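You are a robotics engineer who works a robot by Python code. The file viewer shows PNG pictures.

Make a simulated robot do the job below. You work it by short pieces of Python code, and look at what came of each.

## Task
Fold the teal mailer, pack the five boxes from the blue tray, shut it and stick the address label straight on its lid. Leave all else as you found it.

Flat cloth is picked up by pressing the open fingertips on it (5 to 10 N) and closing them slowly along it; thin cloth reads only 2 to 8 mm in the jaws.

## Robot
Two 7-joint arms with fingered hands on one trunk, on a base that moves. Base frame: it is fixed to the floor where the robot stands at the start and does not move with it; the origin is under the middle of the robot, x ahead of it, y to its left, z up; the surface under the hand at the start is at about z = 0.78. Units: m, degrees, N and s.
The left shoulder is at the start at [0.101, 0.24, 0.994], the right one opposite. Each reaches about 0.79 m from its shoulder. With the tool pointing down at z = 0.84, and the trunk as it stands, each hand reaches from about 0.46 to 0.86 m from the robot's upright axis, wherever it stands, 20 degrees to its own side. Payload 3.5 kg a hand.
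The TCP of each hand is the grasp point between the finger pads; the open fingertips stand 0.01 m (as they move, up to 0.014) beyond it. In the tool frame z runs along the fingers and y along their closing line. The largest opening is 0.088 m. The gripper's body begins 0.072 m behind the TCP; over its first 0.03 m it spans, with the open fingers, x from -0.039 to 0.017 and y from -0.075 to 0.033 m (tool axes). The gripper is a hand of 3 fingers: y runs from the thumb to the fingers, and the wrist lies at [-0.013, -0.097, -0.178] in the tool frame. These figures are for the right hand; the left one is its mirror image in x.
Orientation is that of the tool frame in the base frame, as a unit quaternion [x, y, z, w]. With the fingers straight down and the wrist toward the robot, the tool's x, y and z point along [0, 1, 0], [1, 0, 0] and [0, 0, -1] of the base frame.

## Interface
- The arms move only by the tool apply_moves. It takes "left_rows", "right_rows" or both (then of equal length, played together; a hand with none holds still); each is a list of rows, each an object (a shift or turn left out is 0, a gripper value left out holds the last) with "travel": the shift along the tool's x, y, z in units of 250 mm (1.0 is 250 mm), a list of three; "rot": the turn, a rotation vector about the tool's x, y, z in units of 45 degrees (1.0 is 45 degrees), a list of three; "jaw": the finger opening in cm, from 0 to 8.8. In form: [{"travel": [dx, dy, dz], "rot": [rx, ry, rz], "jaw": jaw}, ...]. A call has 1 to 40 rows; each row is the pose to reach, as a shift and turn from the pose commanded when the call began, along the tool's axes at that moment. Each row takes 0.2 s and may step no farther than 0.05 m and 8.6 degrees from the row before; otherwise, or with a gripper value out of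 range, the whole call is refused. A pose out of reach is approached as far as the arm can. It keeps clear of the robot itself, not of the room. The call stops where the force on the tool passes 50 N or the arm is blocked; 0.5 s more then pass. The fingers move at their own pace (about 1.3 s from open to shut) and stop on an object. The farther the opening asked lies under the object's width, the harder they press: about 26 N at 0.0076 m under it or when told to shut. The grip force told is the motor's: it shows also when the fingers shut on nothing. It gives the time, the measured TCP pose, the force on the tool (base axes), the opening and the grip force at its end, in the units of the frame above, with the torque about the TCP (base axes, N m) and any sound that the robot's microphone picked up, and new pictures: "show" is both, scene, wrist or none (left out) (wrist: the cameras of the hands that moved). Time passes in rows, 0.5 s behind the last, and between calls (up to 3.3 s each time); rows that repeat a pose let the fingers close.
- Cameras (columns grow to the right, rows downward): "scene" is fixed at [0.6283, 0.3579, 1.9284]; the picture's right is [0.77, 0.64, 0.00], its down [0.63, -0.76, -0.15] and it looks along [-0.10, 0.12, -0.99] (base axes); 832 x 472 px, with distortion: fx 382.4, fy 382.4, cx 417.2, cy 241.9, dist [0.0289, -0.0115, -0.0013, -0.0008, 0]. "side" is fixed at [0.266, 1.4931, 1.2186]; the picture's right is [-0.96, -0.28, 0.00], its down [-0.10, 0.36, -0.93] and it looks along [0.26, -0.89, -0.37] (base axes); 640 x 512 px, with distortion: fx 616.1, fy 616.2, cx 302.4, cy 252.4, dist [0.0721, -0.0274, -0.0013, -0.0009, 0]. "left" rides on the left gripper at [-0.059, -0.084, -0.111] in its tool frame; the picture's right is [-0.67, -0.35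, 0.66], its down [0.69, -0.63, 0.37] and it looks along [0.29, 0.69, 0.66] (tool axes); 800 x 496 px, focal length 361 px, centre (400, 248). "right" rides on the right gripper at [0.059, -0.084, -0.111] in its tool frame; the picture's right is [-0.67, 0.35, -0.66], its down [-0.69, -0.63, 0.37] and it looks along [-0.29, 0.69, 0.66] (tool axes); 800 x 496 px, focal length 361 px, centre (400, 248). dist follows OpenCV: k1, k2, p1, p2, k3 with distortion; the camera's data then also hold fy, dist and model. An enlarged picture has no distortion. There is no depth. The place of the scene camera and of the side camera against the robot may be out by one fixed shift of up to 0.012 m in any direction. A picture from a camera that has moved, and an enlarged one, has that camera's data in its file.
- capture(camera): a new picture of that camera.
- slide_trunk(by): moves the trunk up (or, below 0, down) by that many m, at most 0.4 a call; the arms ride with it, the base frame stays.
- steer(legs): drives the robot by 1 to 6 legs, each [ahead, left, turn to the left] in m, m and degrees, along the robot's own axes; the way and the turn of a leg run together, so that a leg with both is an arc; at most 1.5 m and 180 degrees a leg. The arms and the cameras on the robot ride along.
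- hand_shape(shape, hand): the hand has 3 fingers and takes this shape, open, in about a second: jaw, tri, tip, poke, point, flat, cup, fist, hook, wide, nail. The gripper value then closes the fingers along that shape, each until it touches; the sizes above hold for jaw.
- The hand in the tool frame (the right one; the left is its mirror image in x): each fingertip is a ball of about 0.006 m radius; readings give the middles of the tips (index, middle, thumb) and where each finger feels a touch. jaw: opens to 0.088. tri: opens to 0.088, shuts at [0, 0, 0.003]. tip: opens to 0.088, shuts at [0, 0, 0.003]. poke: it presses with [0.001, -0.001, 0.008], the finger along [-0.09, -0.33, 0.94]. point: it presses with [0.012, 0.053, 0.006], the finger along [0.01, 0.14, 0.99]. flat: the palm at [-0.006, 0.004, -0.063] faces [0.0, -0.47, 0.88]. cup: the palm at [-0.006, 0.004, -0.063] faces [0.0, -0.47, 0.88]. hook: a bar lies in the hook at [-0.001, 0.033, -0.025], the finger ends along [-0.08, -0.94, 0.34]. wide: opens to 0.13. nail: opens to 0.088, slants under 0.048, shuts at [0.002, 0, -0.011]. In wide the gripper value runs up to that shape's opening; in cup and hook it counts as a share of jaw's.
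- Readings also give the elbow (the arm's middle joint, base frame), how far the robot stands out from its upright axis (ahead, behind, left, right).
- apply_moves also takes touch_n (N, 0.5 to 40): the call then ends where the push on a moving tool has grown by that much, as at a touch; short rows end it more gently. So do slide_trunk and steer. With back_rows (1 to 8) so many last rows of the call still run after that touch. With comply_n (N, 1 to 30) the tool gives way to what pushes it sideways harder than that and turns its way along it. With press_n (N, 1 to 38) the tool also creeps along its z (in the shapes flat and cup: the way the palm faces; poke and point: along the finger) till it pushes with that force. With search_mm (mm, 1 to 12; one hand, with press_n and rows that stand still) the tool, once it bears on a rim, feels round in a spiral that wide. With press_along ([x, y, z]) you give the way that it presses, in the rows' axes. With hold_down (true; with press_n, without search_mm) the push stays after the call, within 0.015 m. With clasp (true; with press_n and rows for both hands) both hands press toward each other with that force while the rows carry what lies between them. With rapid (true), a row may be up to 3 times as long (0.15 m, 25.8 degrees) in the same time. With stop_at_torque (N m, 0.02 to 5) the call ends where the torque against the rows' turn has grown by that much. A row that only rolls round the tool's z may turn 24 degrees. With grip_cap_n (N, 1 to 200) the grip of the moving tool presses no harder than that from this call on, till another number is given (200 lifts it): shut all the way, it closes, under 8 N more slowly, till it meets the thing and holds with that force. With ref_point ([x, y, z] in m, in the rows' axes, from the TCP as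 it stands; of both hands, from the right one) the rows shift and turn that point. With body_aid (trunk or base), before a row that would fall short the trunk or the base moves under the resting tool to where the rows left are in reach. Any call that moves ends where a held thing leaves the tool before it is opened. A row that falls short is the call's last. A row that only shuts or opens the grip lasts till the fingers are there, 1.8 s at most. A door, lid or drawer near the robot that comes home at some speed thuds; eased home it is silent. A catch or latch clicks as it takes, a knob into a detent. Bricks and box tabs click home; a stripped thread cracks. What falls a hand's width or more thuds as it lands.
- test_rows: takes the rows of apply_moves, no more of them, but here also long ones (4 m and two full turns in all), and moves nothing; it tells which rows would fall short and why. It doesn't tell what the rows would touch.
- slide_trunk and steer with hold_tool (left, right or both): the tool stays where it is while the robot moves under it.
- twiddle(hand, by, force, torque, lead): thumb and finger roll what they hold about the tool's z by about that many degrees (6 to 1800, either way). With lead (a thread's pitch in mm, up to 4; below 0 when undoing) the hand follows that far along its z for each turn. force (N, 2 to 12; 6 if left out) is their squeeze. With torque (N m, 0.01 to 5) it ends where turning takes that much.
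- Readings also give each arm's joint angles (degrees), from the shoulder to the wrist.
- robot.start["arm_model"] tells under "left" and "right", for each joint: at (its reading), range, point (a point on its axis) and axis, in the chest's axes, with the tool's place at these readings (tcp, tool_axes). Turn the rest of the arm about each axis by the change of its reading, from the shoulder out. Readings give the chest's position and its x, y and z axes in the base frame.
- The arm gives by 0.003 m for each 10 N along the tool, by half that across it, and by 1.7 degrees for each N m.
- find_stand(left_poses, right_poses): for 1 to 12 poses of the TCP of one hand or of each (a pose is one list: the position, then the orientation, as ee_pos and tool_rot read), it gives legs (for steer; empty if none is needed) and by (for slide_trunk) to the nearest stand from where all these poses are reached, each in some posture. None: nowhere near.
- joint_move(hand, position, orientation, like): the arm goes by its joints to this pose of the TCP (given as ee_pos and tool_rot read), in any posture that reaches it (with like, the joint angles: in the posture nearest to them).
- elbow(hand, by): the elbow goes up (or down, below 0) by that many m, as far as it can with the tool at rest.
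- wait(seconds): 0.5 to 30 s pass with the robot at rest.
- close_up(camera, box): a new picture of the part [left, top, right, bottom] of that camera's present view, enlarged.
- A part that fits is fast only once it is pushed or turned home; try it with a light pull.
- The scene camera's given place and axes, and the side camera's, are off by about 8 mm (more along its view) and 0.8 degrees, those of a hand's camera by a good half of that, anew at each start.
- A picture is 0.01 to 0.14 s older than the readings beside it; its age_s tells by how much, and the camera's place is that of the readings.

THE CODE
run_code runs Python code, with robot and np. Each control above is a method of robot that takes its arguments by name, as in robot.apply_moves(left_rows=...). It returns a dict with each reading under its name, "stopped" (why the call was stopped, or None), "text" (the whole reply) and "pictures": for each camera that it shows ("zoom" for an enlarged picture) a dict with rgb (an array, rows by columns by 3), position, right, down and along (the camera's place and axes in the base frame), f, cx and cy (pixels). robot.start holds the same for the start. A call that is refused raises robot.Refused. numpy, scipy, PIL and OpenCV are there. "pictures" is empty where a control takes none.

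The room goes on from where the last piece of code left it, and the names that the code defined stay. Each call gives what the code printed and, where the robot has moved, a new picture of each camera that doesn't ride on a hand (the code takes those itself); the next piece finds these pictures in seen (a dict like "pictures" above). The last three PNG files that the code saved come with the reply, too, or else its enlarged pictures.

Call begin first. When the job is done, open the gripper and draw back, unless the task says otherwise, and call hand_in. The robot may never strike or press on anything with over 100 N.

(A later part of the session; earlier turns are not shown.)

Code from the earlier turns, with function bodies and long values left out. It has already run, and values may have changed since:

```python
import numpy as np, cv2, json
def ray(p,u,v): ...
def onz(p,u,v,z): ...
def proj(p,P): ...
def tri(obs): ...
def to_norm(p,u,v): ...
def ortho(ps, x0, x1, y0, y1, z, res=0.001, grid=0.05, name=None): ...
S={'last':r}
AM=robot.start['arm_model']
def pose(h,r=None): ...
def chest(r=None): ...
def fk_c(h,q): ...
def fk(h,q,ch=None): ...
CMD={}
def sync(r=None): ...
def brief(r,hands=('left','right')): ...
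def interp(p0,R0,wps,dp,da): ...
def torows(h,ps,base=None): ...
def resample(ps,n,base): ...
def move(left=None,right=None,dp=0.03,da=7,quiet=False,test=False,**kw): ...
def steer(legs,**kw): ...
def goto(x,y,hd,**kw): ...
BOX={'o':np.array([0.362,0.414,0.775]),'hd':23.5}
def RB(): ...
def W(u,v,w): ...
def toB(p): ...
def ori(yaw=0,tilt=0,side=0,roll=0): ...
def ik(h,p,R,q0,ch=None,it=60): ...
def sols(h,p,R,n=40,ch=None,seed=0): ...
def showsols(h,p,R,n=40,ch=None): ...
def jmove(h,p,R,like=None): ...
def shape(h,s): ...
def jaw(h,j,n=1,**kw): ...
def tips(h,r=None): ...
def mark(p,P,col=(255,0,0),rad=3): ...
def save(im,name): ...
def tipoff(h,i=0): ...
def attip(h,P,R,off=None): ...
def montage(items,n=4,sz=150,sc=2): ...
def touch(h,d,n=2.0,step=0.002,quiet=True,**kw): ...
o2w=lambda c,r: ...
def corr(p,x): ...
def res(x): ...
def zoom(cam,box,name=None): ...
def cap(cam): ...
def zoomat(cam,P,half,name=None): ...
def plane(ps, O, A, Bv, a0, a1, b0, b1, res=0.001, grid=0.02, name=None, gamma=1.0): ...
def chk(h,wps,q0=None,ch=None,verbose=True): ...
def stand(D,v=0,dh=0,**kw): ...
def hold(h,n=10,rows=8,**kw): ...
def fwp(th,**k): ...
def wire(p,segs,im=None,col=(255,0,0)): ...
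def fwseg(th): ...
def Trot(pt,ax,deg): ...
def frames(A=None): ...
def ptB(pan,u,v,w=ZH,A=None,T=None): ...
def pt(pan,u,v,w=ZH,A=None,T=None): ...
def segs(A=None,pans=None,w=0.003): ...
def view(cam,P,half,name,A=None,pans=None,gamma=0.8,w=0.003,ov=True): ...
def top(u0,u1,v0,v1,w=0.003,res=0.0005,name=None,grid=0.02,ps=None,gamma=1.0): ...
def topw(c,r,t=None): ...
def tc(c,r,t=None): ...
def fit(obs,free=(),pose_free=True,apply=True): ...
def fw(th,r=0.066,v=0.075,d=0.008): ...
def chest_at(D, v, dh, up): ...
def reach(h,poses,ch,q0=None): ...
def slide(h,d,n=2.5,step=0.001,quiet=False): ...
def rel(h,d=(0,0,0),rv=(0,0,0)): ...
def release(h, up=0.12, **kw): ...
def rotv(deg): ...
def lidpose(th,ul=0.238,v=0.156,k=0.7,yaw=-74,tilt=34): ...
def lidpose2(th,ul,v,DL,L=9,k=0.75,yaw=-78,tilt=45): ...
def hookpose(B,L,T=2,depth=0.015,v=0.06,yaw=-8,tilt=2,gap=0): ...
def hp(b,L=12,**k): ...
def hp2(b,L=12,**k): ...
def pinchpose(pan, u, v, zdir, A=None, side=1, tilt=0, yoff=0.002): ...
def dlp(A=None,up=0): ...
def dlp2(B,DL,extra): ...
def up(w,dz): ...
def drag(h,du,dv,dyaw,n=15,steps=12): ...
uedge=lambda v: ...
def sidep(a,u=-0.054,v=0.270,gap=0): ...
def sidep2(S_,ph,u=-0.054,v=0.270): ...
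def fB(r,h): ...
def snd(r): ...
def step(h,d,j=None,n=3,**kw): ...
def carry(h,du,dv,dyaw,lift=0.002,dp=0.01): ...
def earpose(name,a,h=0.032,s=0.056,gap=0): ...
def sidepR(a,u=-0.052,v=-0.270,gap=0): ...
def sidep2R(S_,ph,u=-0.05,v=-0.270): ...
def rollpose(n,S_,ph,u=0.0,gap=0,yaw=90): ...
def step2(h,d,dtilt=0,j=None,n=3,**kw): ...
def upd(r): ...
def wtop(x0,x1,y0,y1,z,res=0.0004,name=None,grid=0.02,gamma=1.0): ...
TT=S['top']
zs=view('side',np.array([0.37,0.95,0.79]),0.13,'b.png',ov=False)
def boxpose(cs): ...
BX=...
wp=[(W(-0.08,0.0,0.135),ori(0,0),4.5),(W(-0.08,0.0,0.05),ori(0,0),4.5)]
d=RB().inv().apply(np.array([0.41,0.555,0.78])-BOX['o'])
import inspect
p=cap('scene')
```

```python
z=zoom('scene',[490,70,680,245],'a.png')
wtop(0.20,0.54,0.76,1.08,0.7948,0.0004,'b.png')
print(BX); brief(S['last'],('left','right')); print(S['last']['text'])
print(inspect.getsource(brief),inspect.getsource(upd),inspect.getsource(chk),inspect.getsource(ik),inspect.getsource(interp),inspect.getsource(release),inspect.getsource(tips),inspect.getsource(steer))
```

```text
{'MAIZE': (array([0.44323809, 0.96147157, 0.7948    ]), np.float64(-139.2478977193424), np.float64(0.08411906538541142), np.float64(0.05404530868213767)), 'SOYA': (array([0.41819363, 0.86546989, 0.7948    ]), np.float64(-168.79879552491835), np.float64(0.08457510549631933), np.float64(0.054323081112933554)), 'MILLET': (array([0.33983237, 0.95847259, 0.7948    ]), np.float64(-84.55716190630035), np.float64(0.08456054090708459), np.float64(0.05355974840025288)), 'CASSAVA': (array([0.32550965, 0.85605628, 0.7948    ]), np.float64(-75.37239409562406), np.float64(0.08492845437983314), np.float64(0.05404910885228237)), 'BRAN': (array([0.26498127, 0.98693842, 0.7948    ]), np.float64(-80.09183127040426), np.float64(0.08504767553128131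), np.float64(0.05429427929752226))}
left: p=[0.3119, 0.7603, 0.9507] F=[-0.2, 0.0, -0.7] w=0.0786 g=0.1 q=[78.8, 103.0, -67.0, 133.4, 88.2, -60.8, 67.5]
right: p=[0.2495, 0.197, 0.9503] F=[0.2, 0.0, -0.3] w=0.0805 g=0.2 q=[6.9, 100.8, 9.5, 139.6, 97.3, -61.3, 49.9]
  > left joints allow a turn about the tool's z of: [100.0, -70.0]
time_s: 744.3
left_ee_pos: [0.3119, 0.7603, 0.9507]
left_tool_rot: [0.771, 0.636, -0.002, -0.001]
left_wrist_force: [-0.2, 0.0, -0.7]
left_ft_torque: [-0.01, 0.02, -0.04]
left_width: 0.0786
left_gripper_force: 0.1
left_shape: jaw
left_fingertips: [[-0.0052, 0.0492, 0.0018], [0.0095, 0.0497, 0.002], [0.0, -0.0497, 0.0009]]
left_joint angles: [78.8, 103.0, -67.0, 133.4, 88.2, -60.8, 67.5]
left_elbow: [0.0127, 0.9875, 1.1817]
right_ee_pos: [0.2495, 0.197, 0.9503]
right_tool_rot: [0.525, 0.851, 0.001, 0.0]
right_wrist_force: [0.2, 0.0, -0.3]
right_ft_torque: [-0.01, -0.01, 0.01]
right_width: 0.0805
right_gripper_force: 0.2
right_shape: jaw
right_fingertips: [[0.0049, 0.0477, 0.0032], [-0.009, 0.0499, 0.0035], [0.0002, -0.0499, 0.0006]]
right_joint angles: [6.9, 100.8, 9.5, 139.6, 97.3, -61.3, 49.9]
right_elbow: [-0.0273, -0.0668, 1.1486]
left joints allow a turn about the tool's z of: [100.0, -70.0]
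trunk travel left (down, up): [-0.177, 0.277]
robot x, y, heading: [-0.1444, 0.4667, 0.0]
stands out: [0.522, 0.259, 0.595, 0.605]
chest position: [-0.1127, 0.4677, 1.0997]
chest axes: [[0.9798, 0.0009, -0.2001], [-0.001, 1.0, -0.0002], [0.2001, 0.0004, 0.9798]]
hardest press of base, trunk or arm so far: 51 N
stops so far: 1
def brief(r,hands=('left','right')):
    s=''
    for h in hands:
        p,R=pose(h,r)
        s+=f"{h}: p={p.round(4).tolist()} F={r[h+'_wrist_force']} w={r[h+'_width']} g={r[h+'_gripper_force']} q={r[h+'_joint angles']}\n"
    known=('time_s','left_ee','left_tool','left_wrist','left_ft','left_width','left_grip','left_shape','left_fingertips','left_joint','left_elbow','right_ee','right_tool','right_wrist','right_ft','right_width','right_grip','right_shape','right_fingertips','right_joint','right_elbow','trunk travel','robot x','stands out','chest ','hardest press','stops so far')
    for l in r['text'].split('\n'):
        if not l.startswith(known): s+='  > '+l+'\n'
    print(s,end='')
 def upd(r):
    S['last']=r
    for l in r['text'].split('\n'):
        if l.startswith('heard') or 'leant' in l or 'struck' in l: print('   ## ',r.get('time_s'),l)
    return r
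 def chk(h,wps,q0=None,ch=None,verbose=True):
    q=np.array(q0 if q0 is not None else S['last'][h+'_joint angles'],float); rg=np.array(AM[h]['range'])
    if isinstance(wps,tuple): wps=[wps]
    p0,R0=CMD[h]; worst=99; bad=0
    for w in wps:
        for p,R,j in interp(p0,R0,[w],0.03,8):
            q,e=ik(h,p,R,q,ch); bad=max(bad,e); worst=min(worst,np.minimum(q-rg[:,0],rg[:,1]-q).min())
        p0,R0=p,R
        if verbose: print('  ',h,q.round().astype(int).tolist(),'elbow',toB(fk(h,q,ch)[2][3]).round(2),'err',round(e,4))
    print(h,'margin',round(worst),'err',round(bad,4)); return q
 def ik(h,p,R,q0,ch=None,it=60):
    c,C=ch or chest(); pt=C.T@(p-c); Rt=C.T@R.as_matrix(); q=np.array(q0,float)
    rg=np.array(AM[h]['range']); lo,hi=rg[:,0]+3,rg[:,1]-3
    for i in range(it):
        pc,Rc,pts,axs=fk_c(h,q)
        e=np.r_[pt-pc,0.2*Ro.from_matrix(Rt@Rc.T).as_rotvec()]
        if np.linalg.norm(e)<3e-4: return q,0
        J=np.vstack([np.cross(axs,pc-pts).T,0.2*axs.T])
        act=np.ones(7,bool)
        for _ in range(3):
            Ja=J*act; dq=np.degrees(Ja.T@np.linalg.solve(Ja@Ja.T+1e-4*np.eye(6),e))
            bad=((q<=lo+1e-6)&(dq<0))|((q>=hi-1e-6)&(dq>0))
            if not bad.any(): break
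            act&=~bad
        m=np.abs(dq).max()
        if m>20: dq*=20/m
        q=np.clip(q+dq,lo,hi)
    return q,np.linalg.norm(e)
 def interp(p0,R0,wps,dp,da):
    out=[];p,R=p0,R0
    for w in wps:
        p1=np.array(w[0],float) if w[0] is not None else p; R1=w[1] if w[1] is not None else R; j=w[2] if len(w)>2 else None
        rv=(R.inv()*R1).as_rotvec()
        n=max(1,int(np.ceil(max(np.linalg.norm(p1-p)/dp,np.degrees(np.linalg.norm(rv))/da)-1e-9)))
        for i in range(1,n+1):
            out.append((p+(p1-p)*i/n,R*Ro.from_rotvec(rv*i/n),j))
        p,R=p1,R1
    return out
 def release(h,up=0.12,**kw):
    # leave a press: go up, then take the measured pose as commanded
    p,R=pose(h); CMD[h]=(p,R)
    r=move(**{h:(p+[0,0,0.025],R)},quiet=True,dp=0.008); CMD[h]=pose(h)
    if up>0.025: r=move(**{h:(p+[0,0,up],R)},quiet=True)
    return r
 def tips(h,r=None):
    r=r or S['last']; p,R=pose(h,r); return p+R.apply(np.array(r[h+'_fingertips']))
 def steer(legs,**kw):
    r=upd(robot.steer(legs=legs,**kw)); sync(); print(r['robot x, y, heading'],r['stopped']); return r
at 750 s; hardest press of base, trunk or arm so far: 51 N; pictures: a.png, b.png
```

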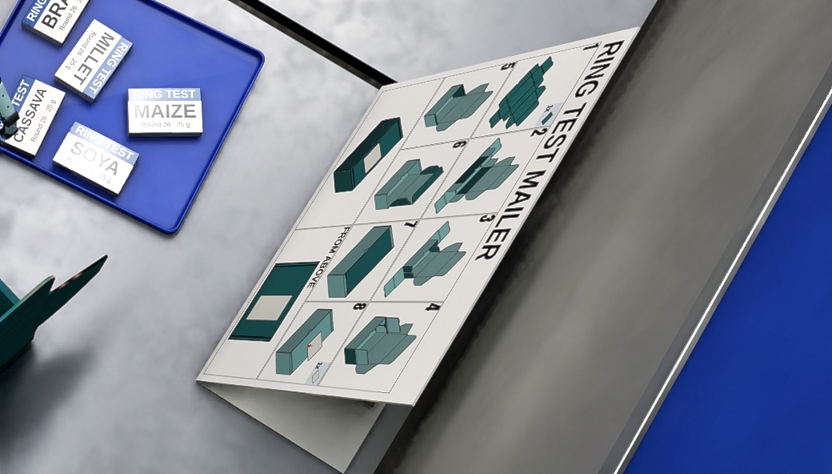

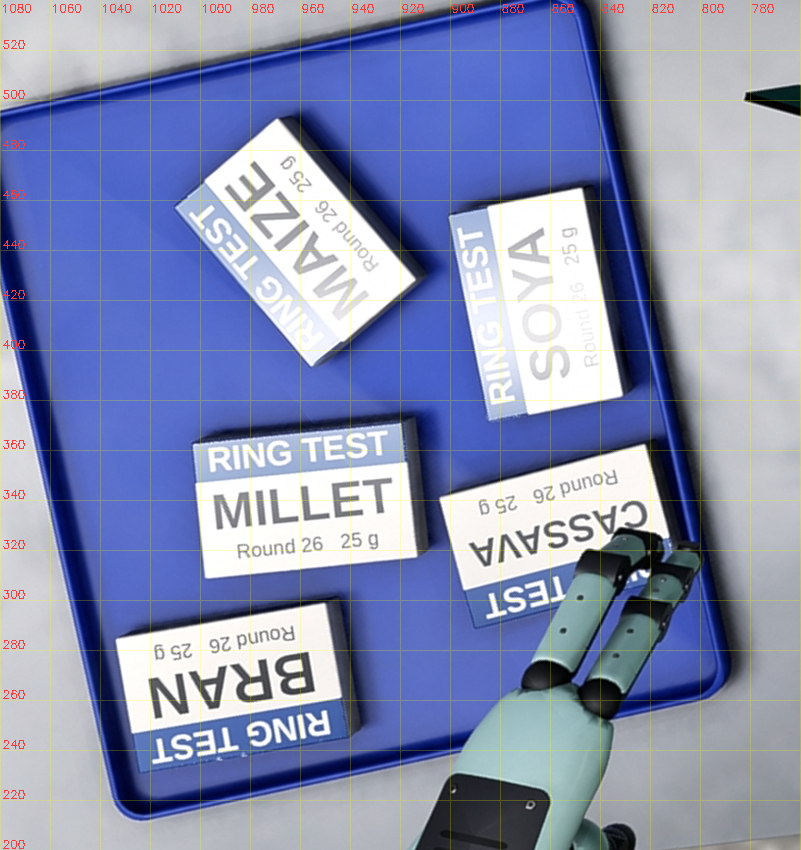

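```python
def wori(yaw,tilt=0,side=0):
    return ori(yaw-BOX['hd'],tilt,side)
for n,yaw in (('CASSAVA',14.6),('MAIZE',-49.2),('MILLET',5.4),('BRAN',9.9),('SOYA',11.2),('SOYA',-78.8)):
    print(n); reach('left',[(BX[n][0],wori(yaw)),(BX[n][0]+[0,0,0.14],wori(yaw))],chest())
print('place')
for v in (0.047,-0.047):
    reach('left',[(W(0.006,v,0.0145),ori(0)),(W(0.0,v,0.15),ori(0))],chest())
print(AM['left']['range'])
sync()
r=move(left=(BX['CASSAVA'][0]+[0,0,0.06],wori(14.6),6.6)); r=upd(robot.wait(seconds=1)); print(r['left_fingertips'],r['left_width'])
view('side',BX['CASSAVA'][0]+[0,0,0.04],0.14,'a.png',ov=False)
save(cap('left')['rgb'],'b.png')
```

```text
CASSAVA
   left [16, 75, -19, 118, 59, -75, 81] elbow [-0.48  0.38  0.23] err 0
   left [21, 93, -7, 123, 86, -82, 83] elbow [-0.48  0.39  0.33] err 0
MAIZE
   left [56, 60, -28, 36, 128, -87, -51] elbow [-0.32  0.33  0.23] err 0
   left [63, 71, -28, 47, 134, -100, -32] elbow [-0.34  0.36  0.29] err 0
MILLET
   left [11, 85, -17, 100, 75, -47, 43] elbow [-0.49  0.39  0.28] err 0
   left [3, 116, -11, 104, 105, -37, 36] elbow [-0.49  0.37  0.44] err 0
BRAN
   left [-25, 103, -1, 107, 60, -24, 63] elbow [-0.52  0.39  0.37] err 0
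   left [-45, 90, 51, 111, 96, -58, 42] elbow [-0.58  0.38  0.36] err 0
SOYA
   left [34, 65, -25, 97, 64, -73, 63] elbow [-0.41  0.36  0.2 ] err 0
   left [44, 76, -20, 102, 85, -90, 68] elbow [-0.4   0.38  0.27] err 0
SOYA
   left [54, 59, -33, 52, 136, -98, -56] elbow [-0.32  0.33  0.22] err 0
   left [64, 69, -34, 60, 147, -111, -38] elbow [-0.33  0.35  0.29] err 0
place
   left [50, 37, -40, 103, 56, -94, 75] elbow [-0.3   0.25  0.14] err 0
   left [62, 41, -32, 110, 80, -118, 87] elbow [-0.26  0.26  0.2 ] err 0
   left [55, 24, -44, 98, 51, -103, 84] elbow [-0.27  0.18  0.12] err 0
   left [66, 22, -33, 105, 75, -132, 97] elbow [-0.23  0.17  0.17] err 0
[[-66.0, 170.0], [-23.0, 147.0], [-147.0, 147.0], [2.0, 144.0], [-164.0, 164.0], [-164.0, 164.0], [-172.0, 172.0]]
left: p=[0.3265, 0.853, 0.853] F=[0.3, 0.1, -1.0] w=0.0668 g=0.1 q=[64.5, 100.4, -73.2, 125.2, 62.7, -58.9, 95.6]
  > left joints allow a turn about the tool's z of: [20.0, -60.0]
[[-0.0049, 0.0388, 0.0028], [0.009, 0.0391, 0.0026], [-0.0005, -0.0402, 0.0033]] 0.0668
at 755 s; hardest press of base, trunk or arm so far: 51 N; pictures: scene, side, a.png, b.png
```

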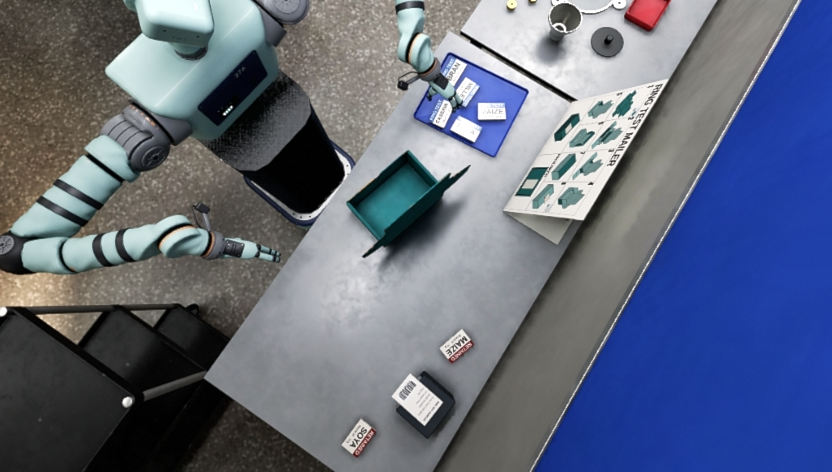

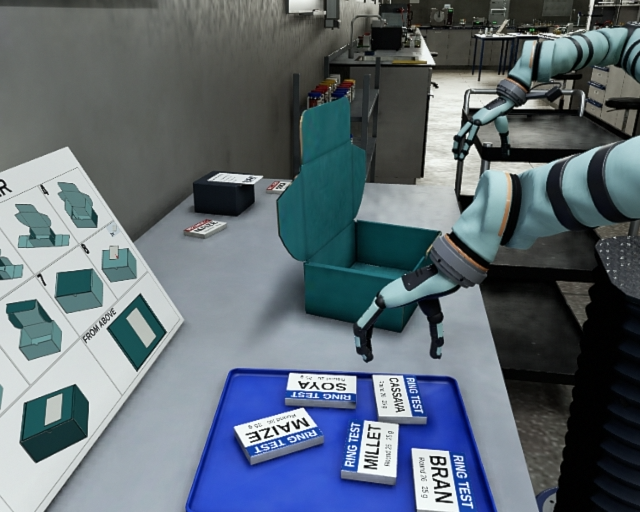

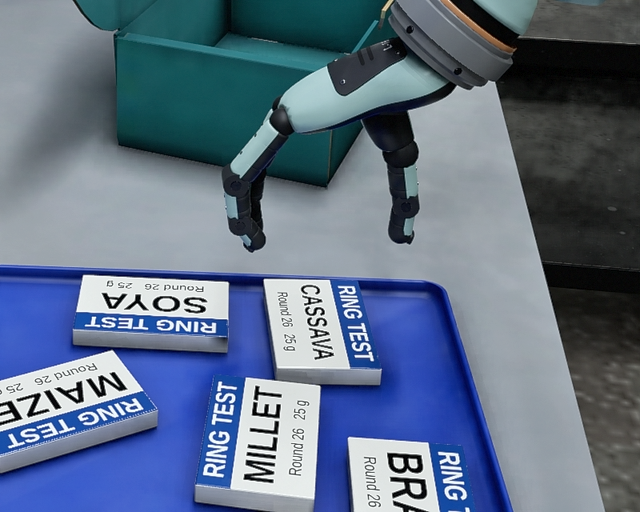

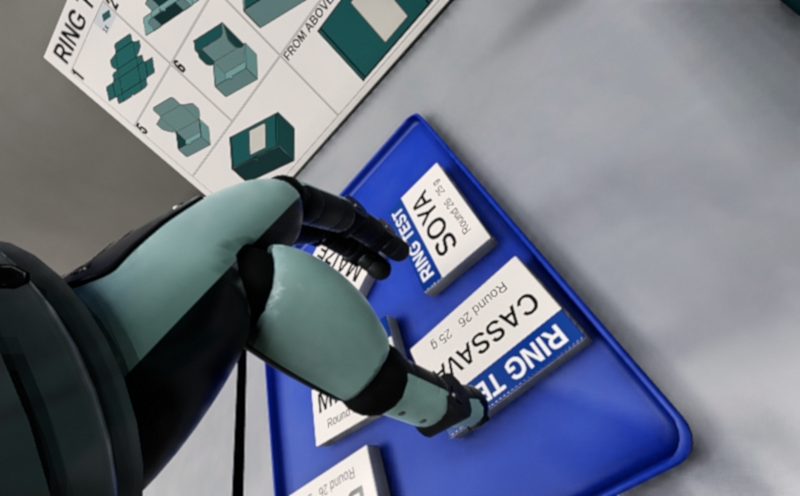

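```python
def settle(h,p,R,j=None,n=2):
    for i in range(n):
        CMD[h]=pose(h)
        if i and np.linalg.norm(CMD[h][0]-p)<0.0007 and np.degrees((CMD[h][1].inv()*R).magnitude())<0.4: break
        r=move(**{h:((p,R,j) if j is not None else (p,R))},quiet=True)
    CMD[h]=pose(h)
def pick(c,yaw,j=6.6,z=0.7950,cap_n=10):
    R=wori(yaw); p=np.array([c[0],c[1],0.818])
    settle('left',p,R,j)
    r=move(left=(np.array([c[0],c[1],z]),R),dp=0.004,touch_n=2.5)
    return r
r=pick(BX['CASSAVA'][0],14.6)
view('side',BX['CASSAVA'][0]+[0,0,0.01],0.08,'a.png',ov=False)
if not r['stopped']:
    r=jaw('left',0,2,grip_cap_n=10); brief(r,('left',)); print(r['left_fingertips'])
    view('side',BX['CASSAVA'][0]+[0,0,0.01],0.08,'b.png',ov=False)
    p,R=CMD['left']; r=move(left=(p+[0,0,0.03],R),dp=0.008)
    view('side',BX['CASSAVA'][0]+[0,0,0.03],0.08,'c.png',ov=False)
```

```text
left: p=[0.3258, 0.8552, 0.7955] F=[0.1, -0.2, -0.6] w=0.0668 g=0.0 q=[61.0, 94.9, -78.8, 121.4, 49.6, -54.9, 101.9]
  > left joints allow a turn about the tool's z of: [20.0, -60.0]
left: p=[0.3258, 0.8553, 0.7958] F=[0.1, -0.1, -0.1] w=0.0503 g=10.0 q=[61.0, 94.9, -78.8, 121.4, 49.6, -54.9, 101.9]
  > left_mean force: [-0.05, -0.05, 0.24]
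  > left_touch: [[-0.0053, 0.0254, 0.0036], [0.009, 0.0249, 0.003], [0.0006, -0.0293, 0.0032]]
  > right_mean force: [0.04, 0.11, -0.07]
  > left joints allow a turn about the tool's z of: [20.0, -60.0]
[[-0.0052, 0.0294, 0.0041], [0.0085, 0.0299, 0.0021], [-0.0004, -0.0333, 0.0036]]
left: p=[0.3239, 0.8552, 0.8251] F=[-0.5, 0.1, 0.3] w=0.05 g=9.9 q=[63.7, 98.3, -77.4, 123.7, 55.7, -56.1, 98.5]
  > left_touch: [[-0.0047, 0.0243, 0.0041], [0.0088, 0.0246, 0.0036], [0.0001, -0.0288, 0.0034]]
  > left joints allow a turn about the tool's z of: [20.0, -60.0]
at 764 s; hardest press of base, trunk or arm so far: 51 N; pictures: scene, side, a.png, b.png, c.png
```

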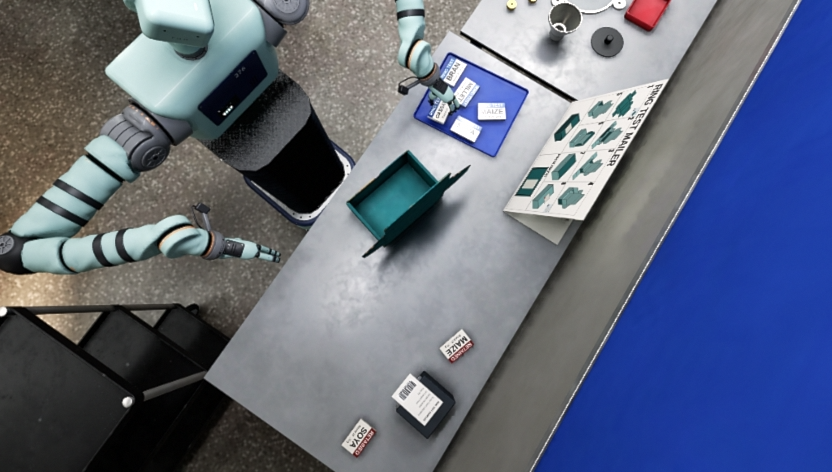

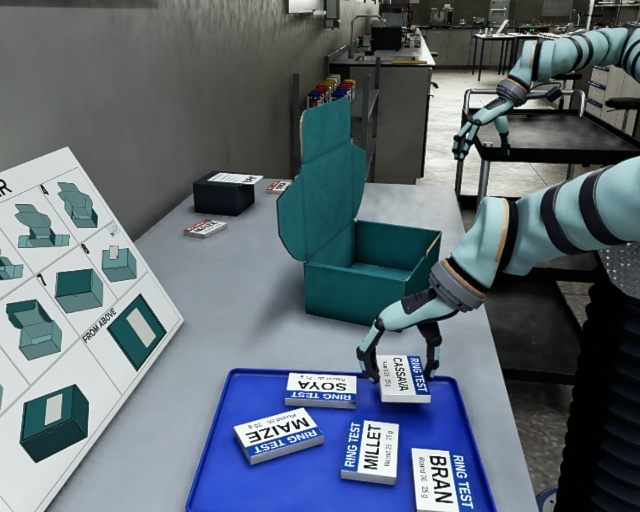

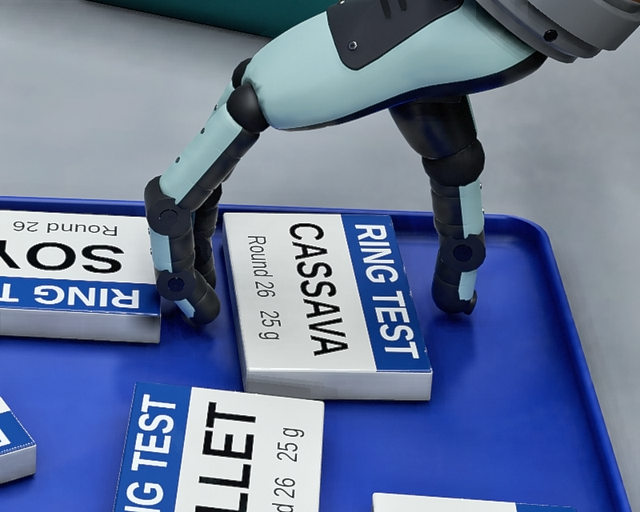

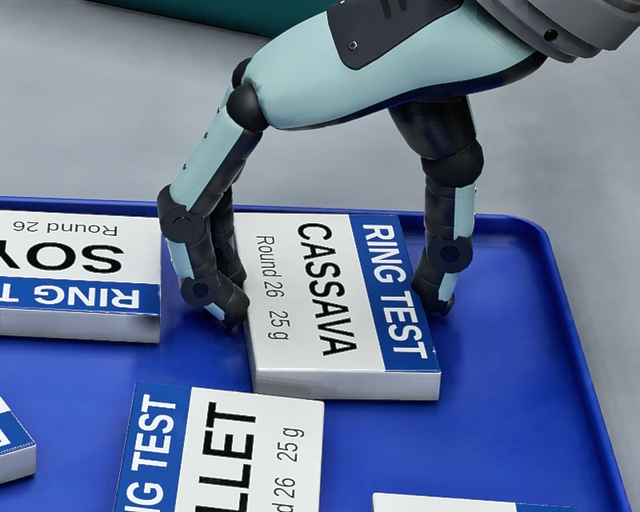

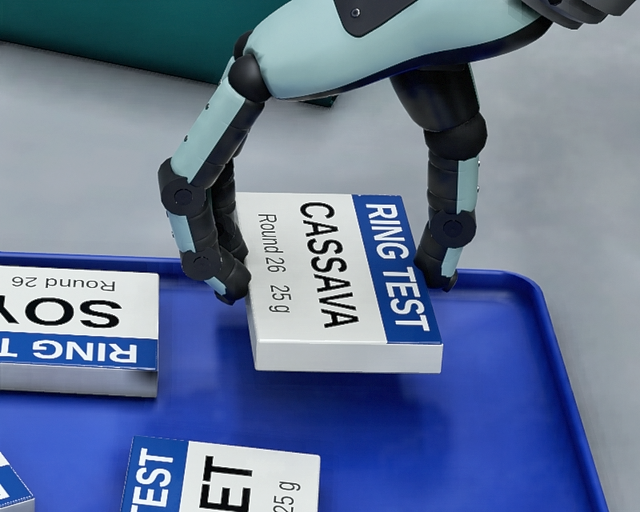

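```python
p,R=CMD['left']
wps=[(np.r_[p[:2],0.91],R),(W(-0.005,0.19,0.13),ori(0)),(W(0.0,-0.047,0.13),ori(0)),(W(0.005,-0.047,0.05),ori(0))]
move(left=wps+[(W(0.005,-0.047,0.015),ori(0))],test=True)
chk('left',wps)
```

```text
every row is in reach
left fingertips at the last pose, as now bent (base frame): [[0.429, 0.488, 0.792], [0.431, 0.502, 0.793], [0.368, 0.501, 0.793]]
   left [73, 106, -73, 126, 75, -61, 88] elbow [-0.46  0.38  0.4 ] err 0
   left [81, 79, -71, 109, 82, -63, 67] elbow [-0.34  0.36  0.35] err 0
   left [94, 45, -77, 107, 80, -90, 106] elbow [-0.21  0.23  0.34] err 0
   left [86, 41, -80, 102, 67, -84, 106] elbow [-0.21  0.22  0.28] err 0
left margin 18 err 0
at 766 s; hardest press of base, trunk or arm so far: 51 N; pictures: scene, side
```

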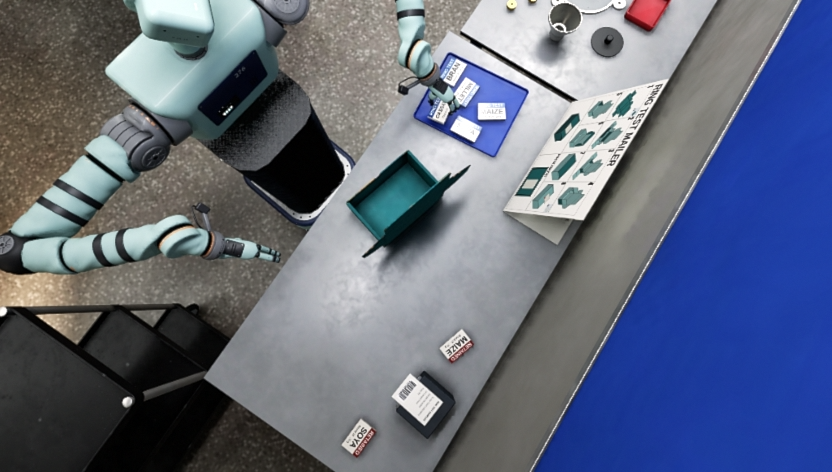

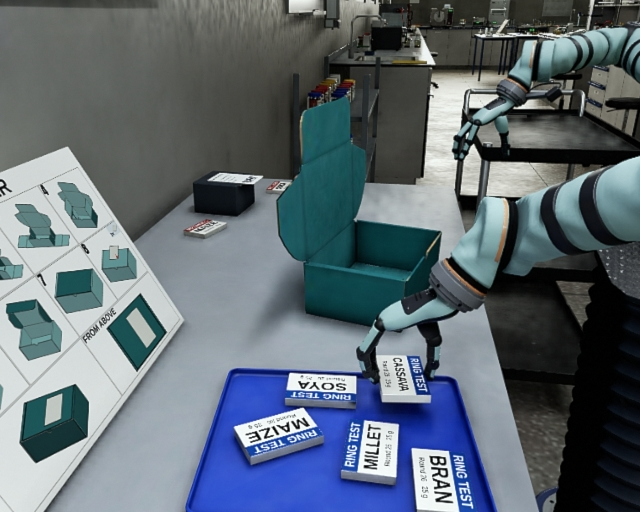

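```python
r=move(left=wps[:3],dp=0.02,da=5)
settle('left',W(0.005,-0.047,0.11),ori(0))
r=move(left=wps[3],dp=0.005,touch_n=2.5)
view('side',W(0,0,0.08),0.16,'a.png',ov=False)
view('scene',W(0,0,0.05),0.16,'b.png',ov=False)
save(cap('left')['rgb'],'c.png')
```

```text
left: p=[0.3955, 0.4973, 0.9116] F=[0.5, 0.0, -0.4] w=0.0498 g=10.5 q=[95.3, 45.4, -77.1, 108.2, 80.3, -90.7, 107.6]
  > left_touch: [[-0.0051, 0.0247, 0.0039], [0.0087, 0.0261, 0.0033], [-0.0008, -0.0292, 0.0024]]
  > left joints allow a turn about the tool's z of: [150.0, -80.0]
left: p=[0.4026, 0.4986, 0.8331] F=[0.5, -0.5, 0.7] w=0.0498 g=10.2 q=[87.5, 41.7, -81.1, 103.5, 68.0, -83.8, 106.5]
  > left_touch: [[-0.0043, 0.0246, 0.0042], [0.0087, 0.026, 0.0029], [-0.0005, -0.029, 0.0033]]
  > left joints allow a turn about the tool's z of: [150.0, -90.0]
at 779 s; hardest press of base, trunk or arm so far: 51 N; pictures: scene, side, a.png, b.png, c.png
```

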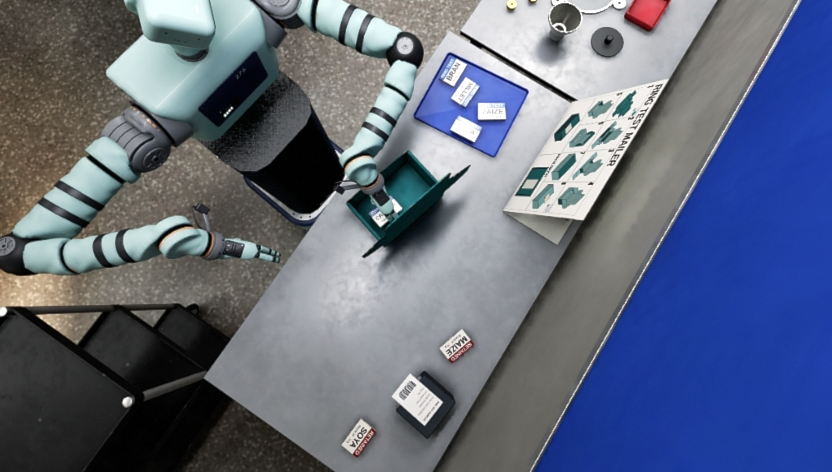

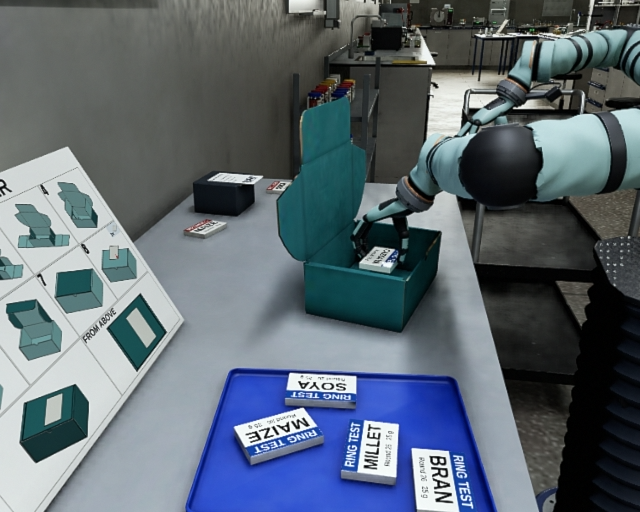

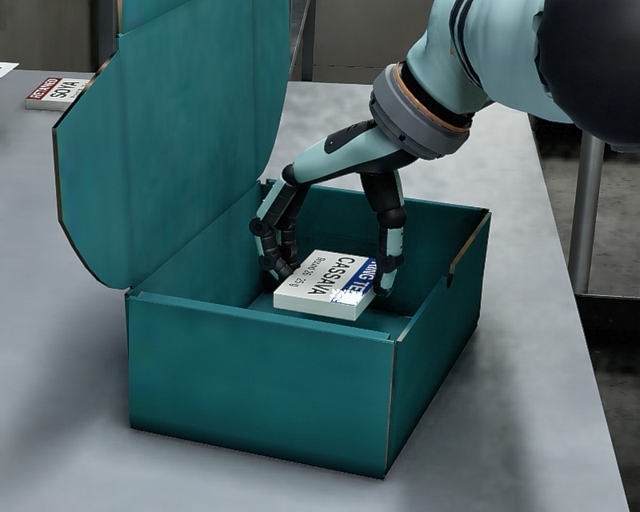

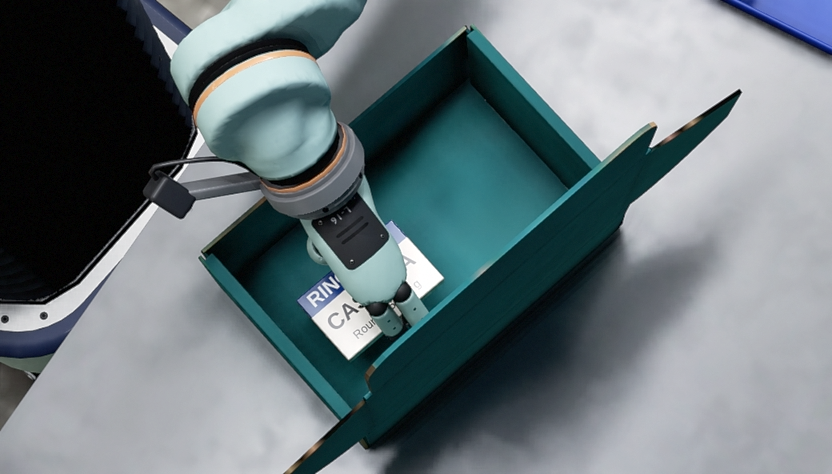

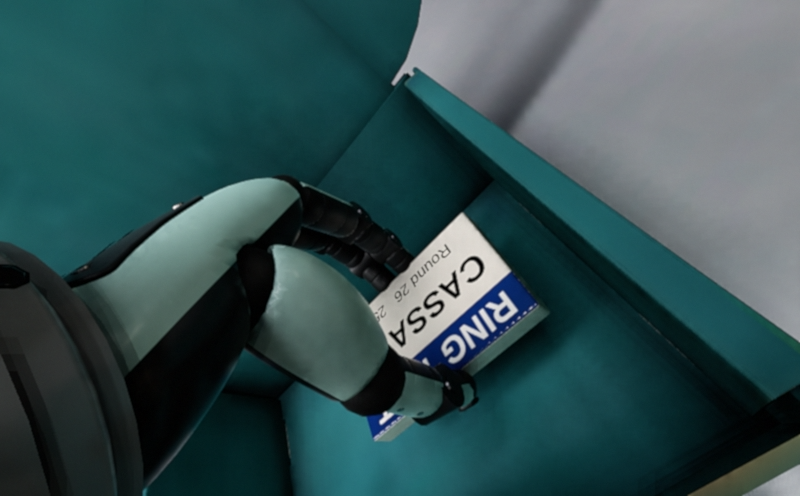

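```python
def place(u,v,w,j=6.4,R=None):
    R=R or ori(0)
    CMD['left']=pose('left')
    r=move(left=(W(u,v,w+0.008),R),dp=0.005,touch_n=2.5,quiet=True)
    if not r['stopped']:
        CMD['left']=pose('left')
        r=move(left=(W(u,v,w-0.004),R),dp=0.001,touch_n=1.5,quiet=True)
    print('place at',toB(pose('left')[0]).round(4),r['stopped'],r['left_wrist_force'])
    return r
def letgo(j=6.4):
    r=jaw('left',j,3); CMD['left']=pose('left'); p,R=CMD['left']
    r=move(left=[(p+[0,0,0.025],R)],dp=0.008,quiet=True)
    r=move(left=[(np.r_[p[:2],0.91],R)],dp=0.02,quiet=True)
r=place(0.005,-0.047,0.0155)
if toB(pose('left')[0])[2]<0.018:
    letgo()
    r=move(left=[(W(-0.005,0.19,0.13),ori(0)),(np.array([0.40,0.93,0.90]),wori(-30)),(BX['MAIZE'][0]+[0,0,0.06],wori(-49.2),6.6)])
    view('scene',W(0,0,0.05),0.16,'b.png',ov=False)
    view('side',BX['MAIZE'][0]+[0,0,0.04],0.14,'a.png',ov=False)
```

```text
place at [ 0.0068 -0.0462  0.0152] stopped in row 10 (left hand): the force on the tool changed by as much as was asked; the commanded pose now lies on the row's line, as far along as the tool got [-0.1, -0.1, -0.5]
left: p=[0.4425, 0.9601, 0.8528] F=[0.3, -0.8, -0.1] w=0.0658 g=0.1 q=[65.1, 74.5, -58.4, 48.2, 150.4, -78.1, -50.2]
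  > left joints allow a turn about the tool's z of: [10.0, -180.0]
at 795 s; hardest press of base, trunk or arm so far: 51 N; pictures: scene, side, b.png, a.png
```

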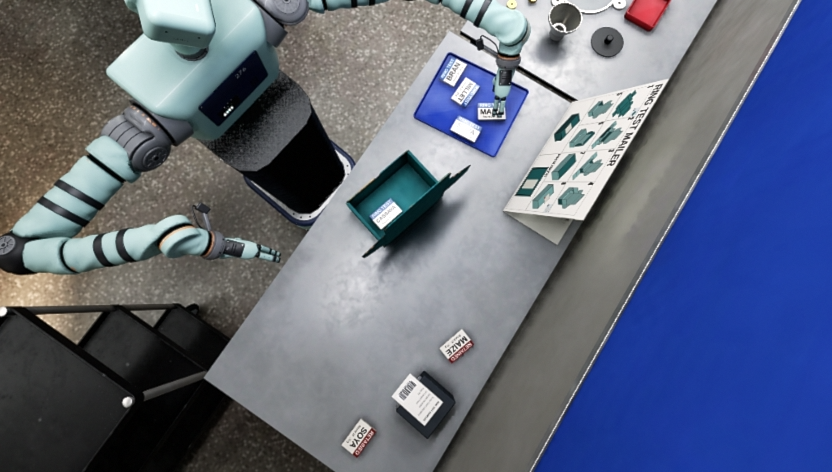

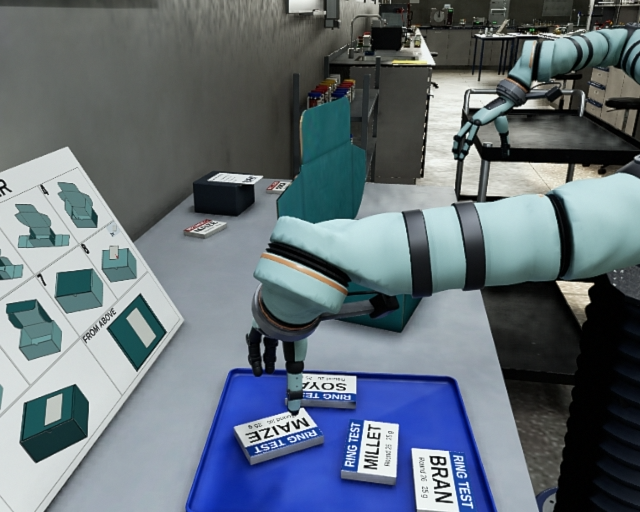

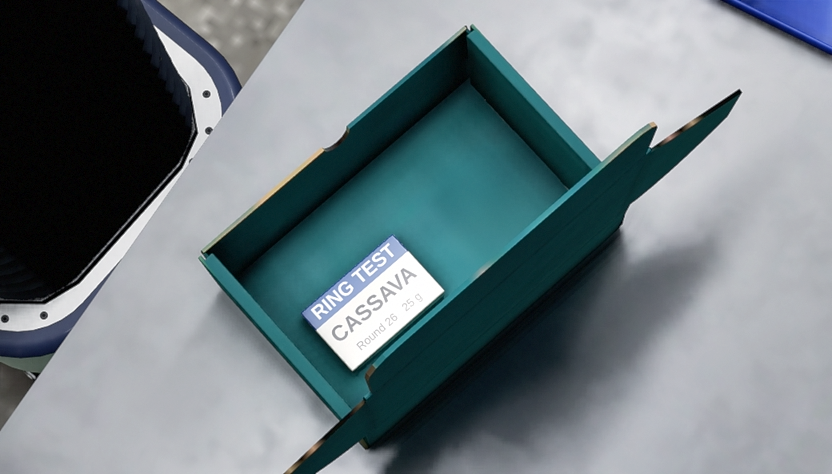

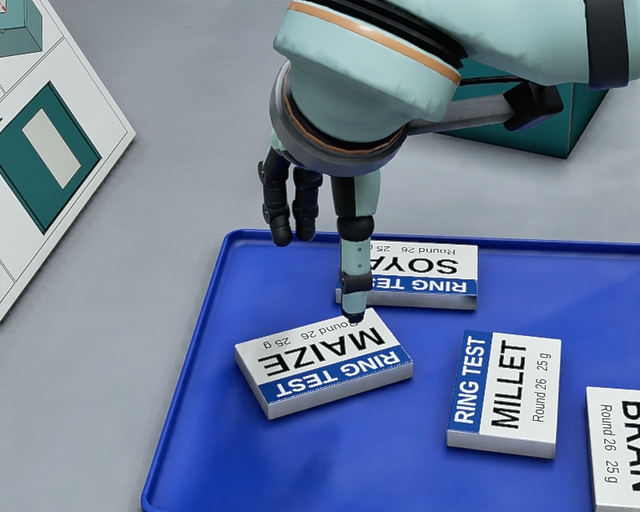

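```python
def grab(name,yaw,dy=0.0015,dx=0.0,j=6.6,z=0.7948):
    R=wori(yaw); c=BX[name][0]+R.apply([dx,dy,0])
    r=pick(c,yaw,j,z)
    view('side',BX[name][0]+[0,0,0.01],0.08,'a.png',ov=False)
    if r['stopped']: return r
    r=jaw('left',0,2,grip_cap_n=10)
    p,R=CMD['left']; r=move(left=(p+[0,0,0.03],R),dp=0.008)
    view('side',BX[name][0]+[0,0,0.03],0.08,'b.png',ov=False); return r
r=grab('MAIZE',-49.2)
```

```text
left: p=[0.4433, 0.9594, 0.7951] F=[-0.3, 0.1, 0.7] w=0.0658 g=0.0 q=[59.8, 67.7, -52.4, 42.0, 145.4, -76.4, -55.2]
  > left joints allow a turn about the tool's z of: [10.0, -40.0]
left: p=[0.4435, 0.9591, 0.8255] F=[0.2, -1.1, -1.1] w=0.0501 g=10.0 q=[61.0, 70.9, -51.7, 46.0, 145.4, -77.9, -51.2]
  > left_touch: [[-0.0053, 0.0271, 0.0029], [0.0091, 0.0269, 0.0027], [-0.0003, -0.0278, 0.0024]]
  > left joints allow a turn about the tool's z of: [10.0, -180.0]
at 803 s; hardest press of base, trunk or arm so far: 51 N; pictures: scene, side, a.png, b.png
```

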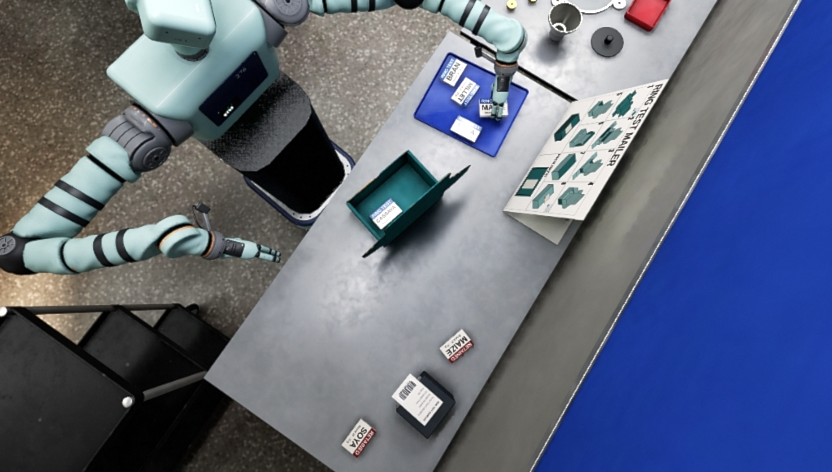

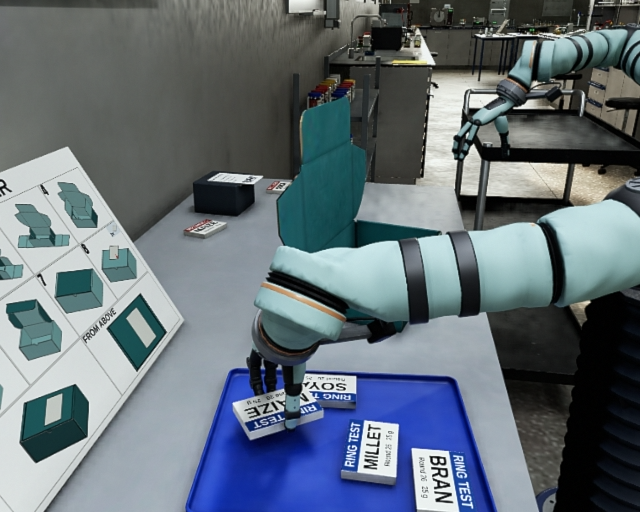

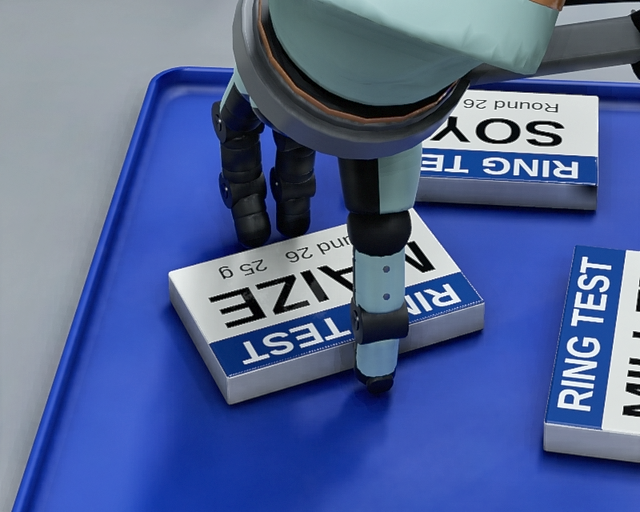

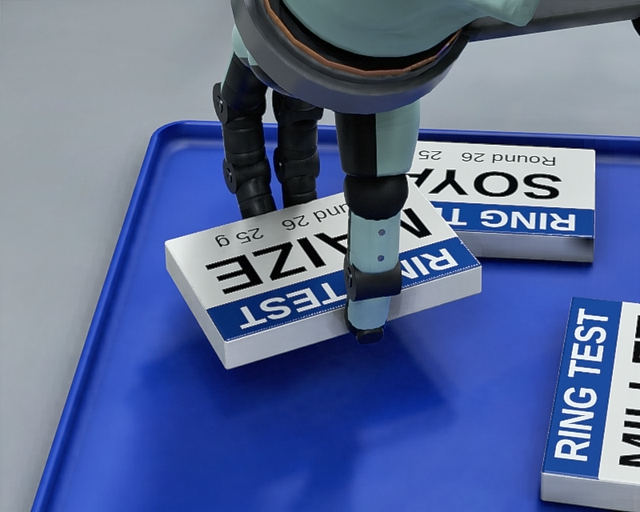

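```python
def deliver(u,v,w,j=6.4):
    p,R=CMD['left']
    wps=[(np.r_[p[:2],0.90],R),(np.array([0.39,0.82,0.91]),wori(-12)),(W(-0.005,0.19,0.13),ori(0)),(W(0.0,v,0.13),ori(0))]
    r=move(left=wps,dp=0.02,da=5,quiet=True)
    if r['stopped']: print(r['stopped']); return r
    settle('left',W(u,v,0.11),ori(0))
    r=place(u,v,w)
    if toB(pose('left')[0])[2]<w+0.003: letgo(j)
    else: print('NOT RELEASED')
    return r
r=deliver(0.004,0.047,0.0150)
if toB(pose('left')[0])[2]>0.12:
    r=move(left=[(W(-0.005,0.19,0.13),ori(0)),(np.array([0.36,0.90,0.90]),wori(0)),(BX['MILLET'][0]+[0.003,-0.018,0.06],wori(5.4),6.3)])
    view('scene',W(0,0,0.05),0.16,'b.png',ov=False)
    view('side',BX['MILLET'][0]+[0,0,0.04],0.14,'a.png',ov=False)
```

```text
place at [0.0053 0.0461 0.0133] stopped in row 10 (left hand): the force on the tool changed by as much as was asked; the commanded pose now lies on the row's line, as far along as the tool got [-0.7, -0.6, -0.2]
left: p=[0.3426, 0.9407, 0.857] F=[0.9, 0.5, -0.8] w=0.0631 g=0.0 q=[50.1, 105.4, -61.5, 108.4, 80.8, -36.4, 51.6]
  > left joints allow a turn about the tool's z of: [0.0, -90.0]
at 827 s; hardest press of base, trunk or arm so far: 51 N; pictures: scene, side, b.png, a.png
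```

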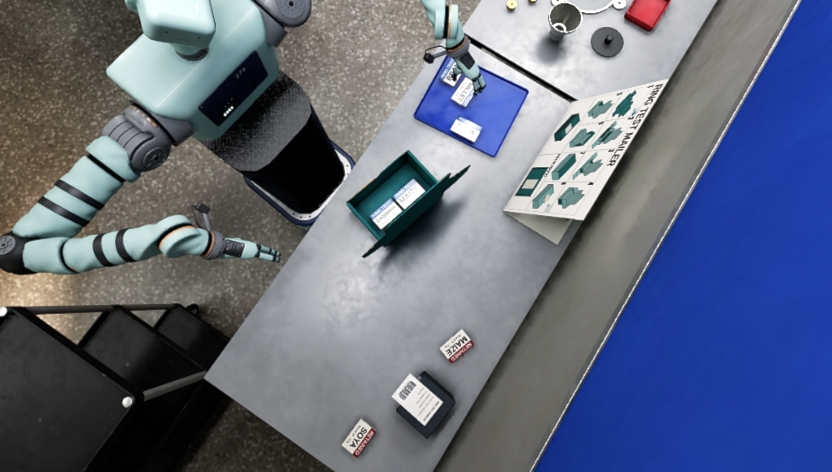

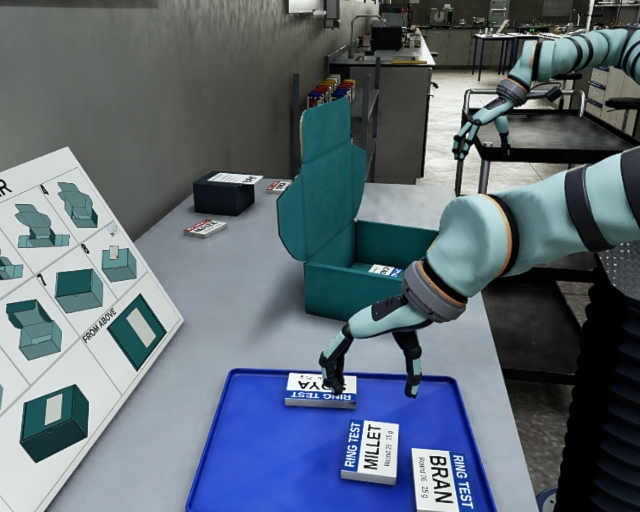

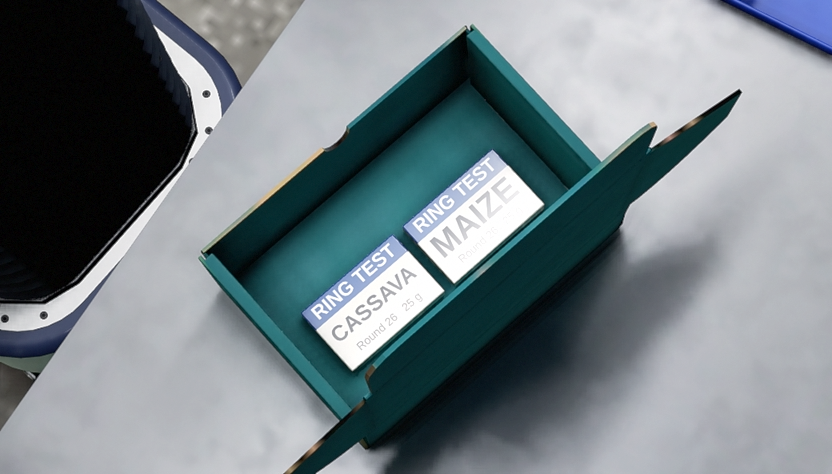

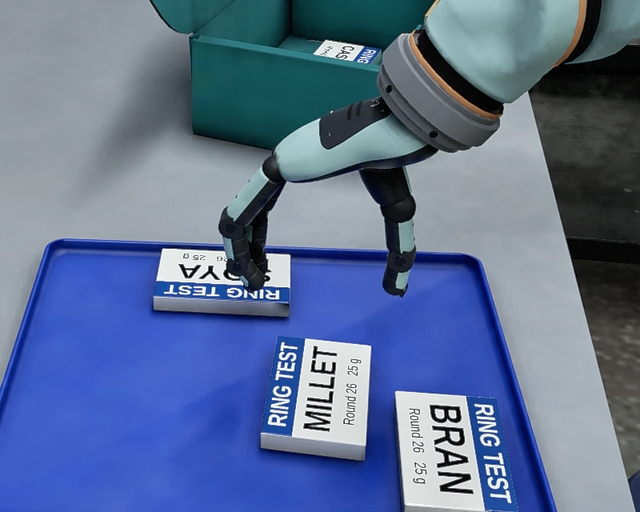

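```python
r=grab('MILLET',5.4,dy=0.002,dx=-0.018,j=6.3)
```

```text
left: p=[0.3422, 0.9414, 0.7954] F=[0.3, 0.1, 0.4] w=0.0631 g=0.1 q=[47.3, 99.1, -66.3, 105.0, 65.0, -30.0, 60.2]
  > left joints allow a turn about the tool's z of: [0.0, -90.0]
left: p=[0.3435, 0.943, 0.8253] F=[-0.7, -0.6, 0.0] w=0.0505 g=9.7 q=[49.8, 102.6, -65.4, 107.1, 72.5, -32.3, 55.9]
  > left_touch: [[-0.0056, 0.0277, 0.0037], [0.0095, 0.0263, 0.0024], [0.0002, -0.0276, 0.0038]]
  > left joints allow a turn about the tool's z of: [0.0, -90.0]
at 835 s; hardest press of base, trunk or arm so far: 51 N; pictures: scene, side, a.png, b.png
```

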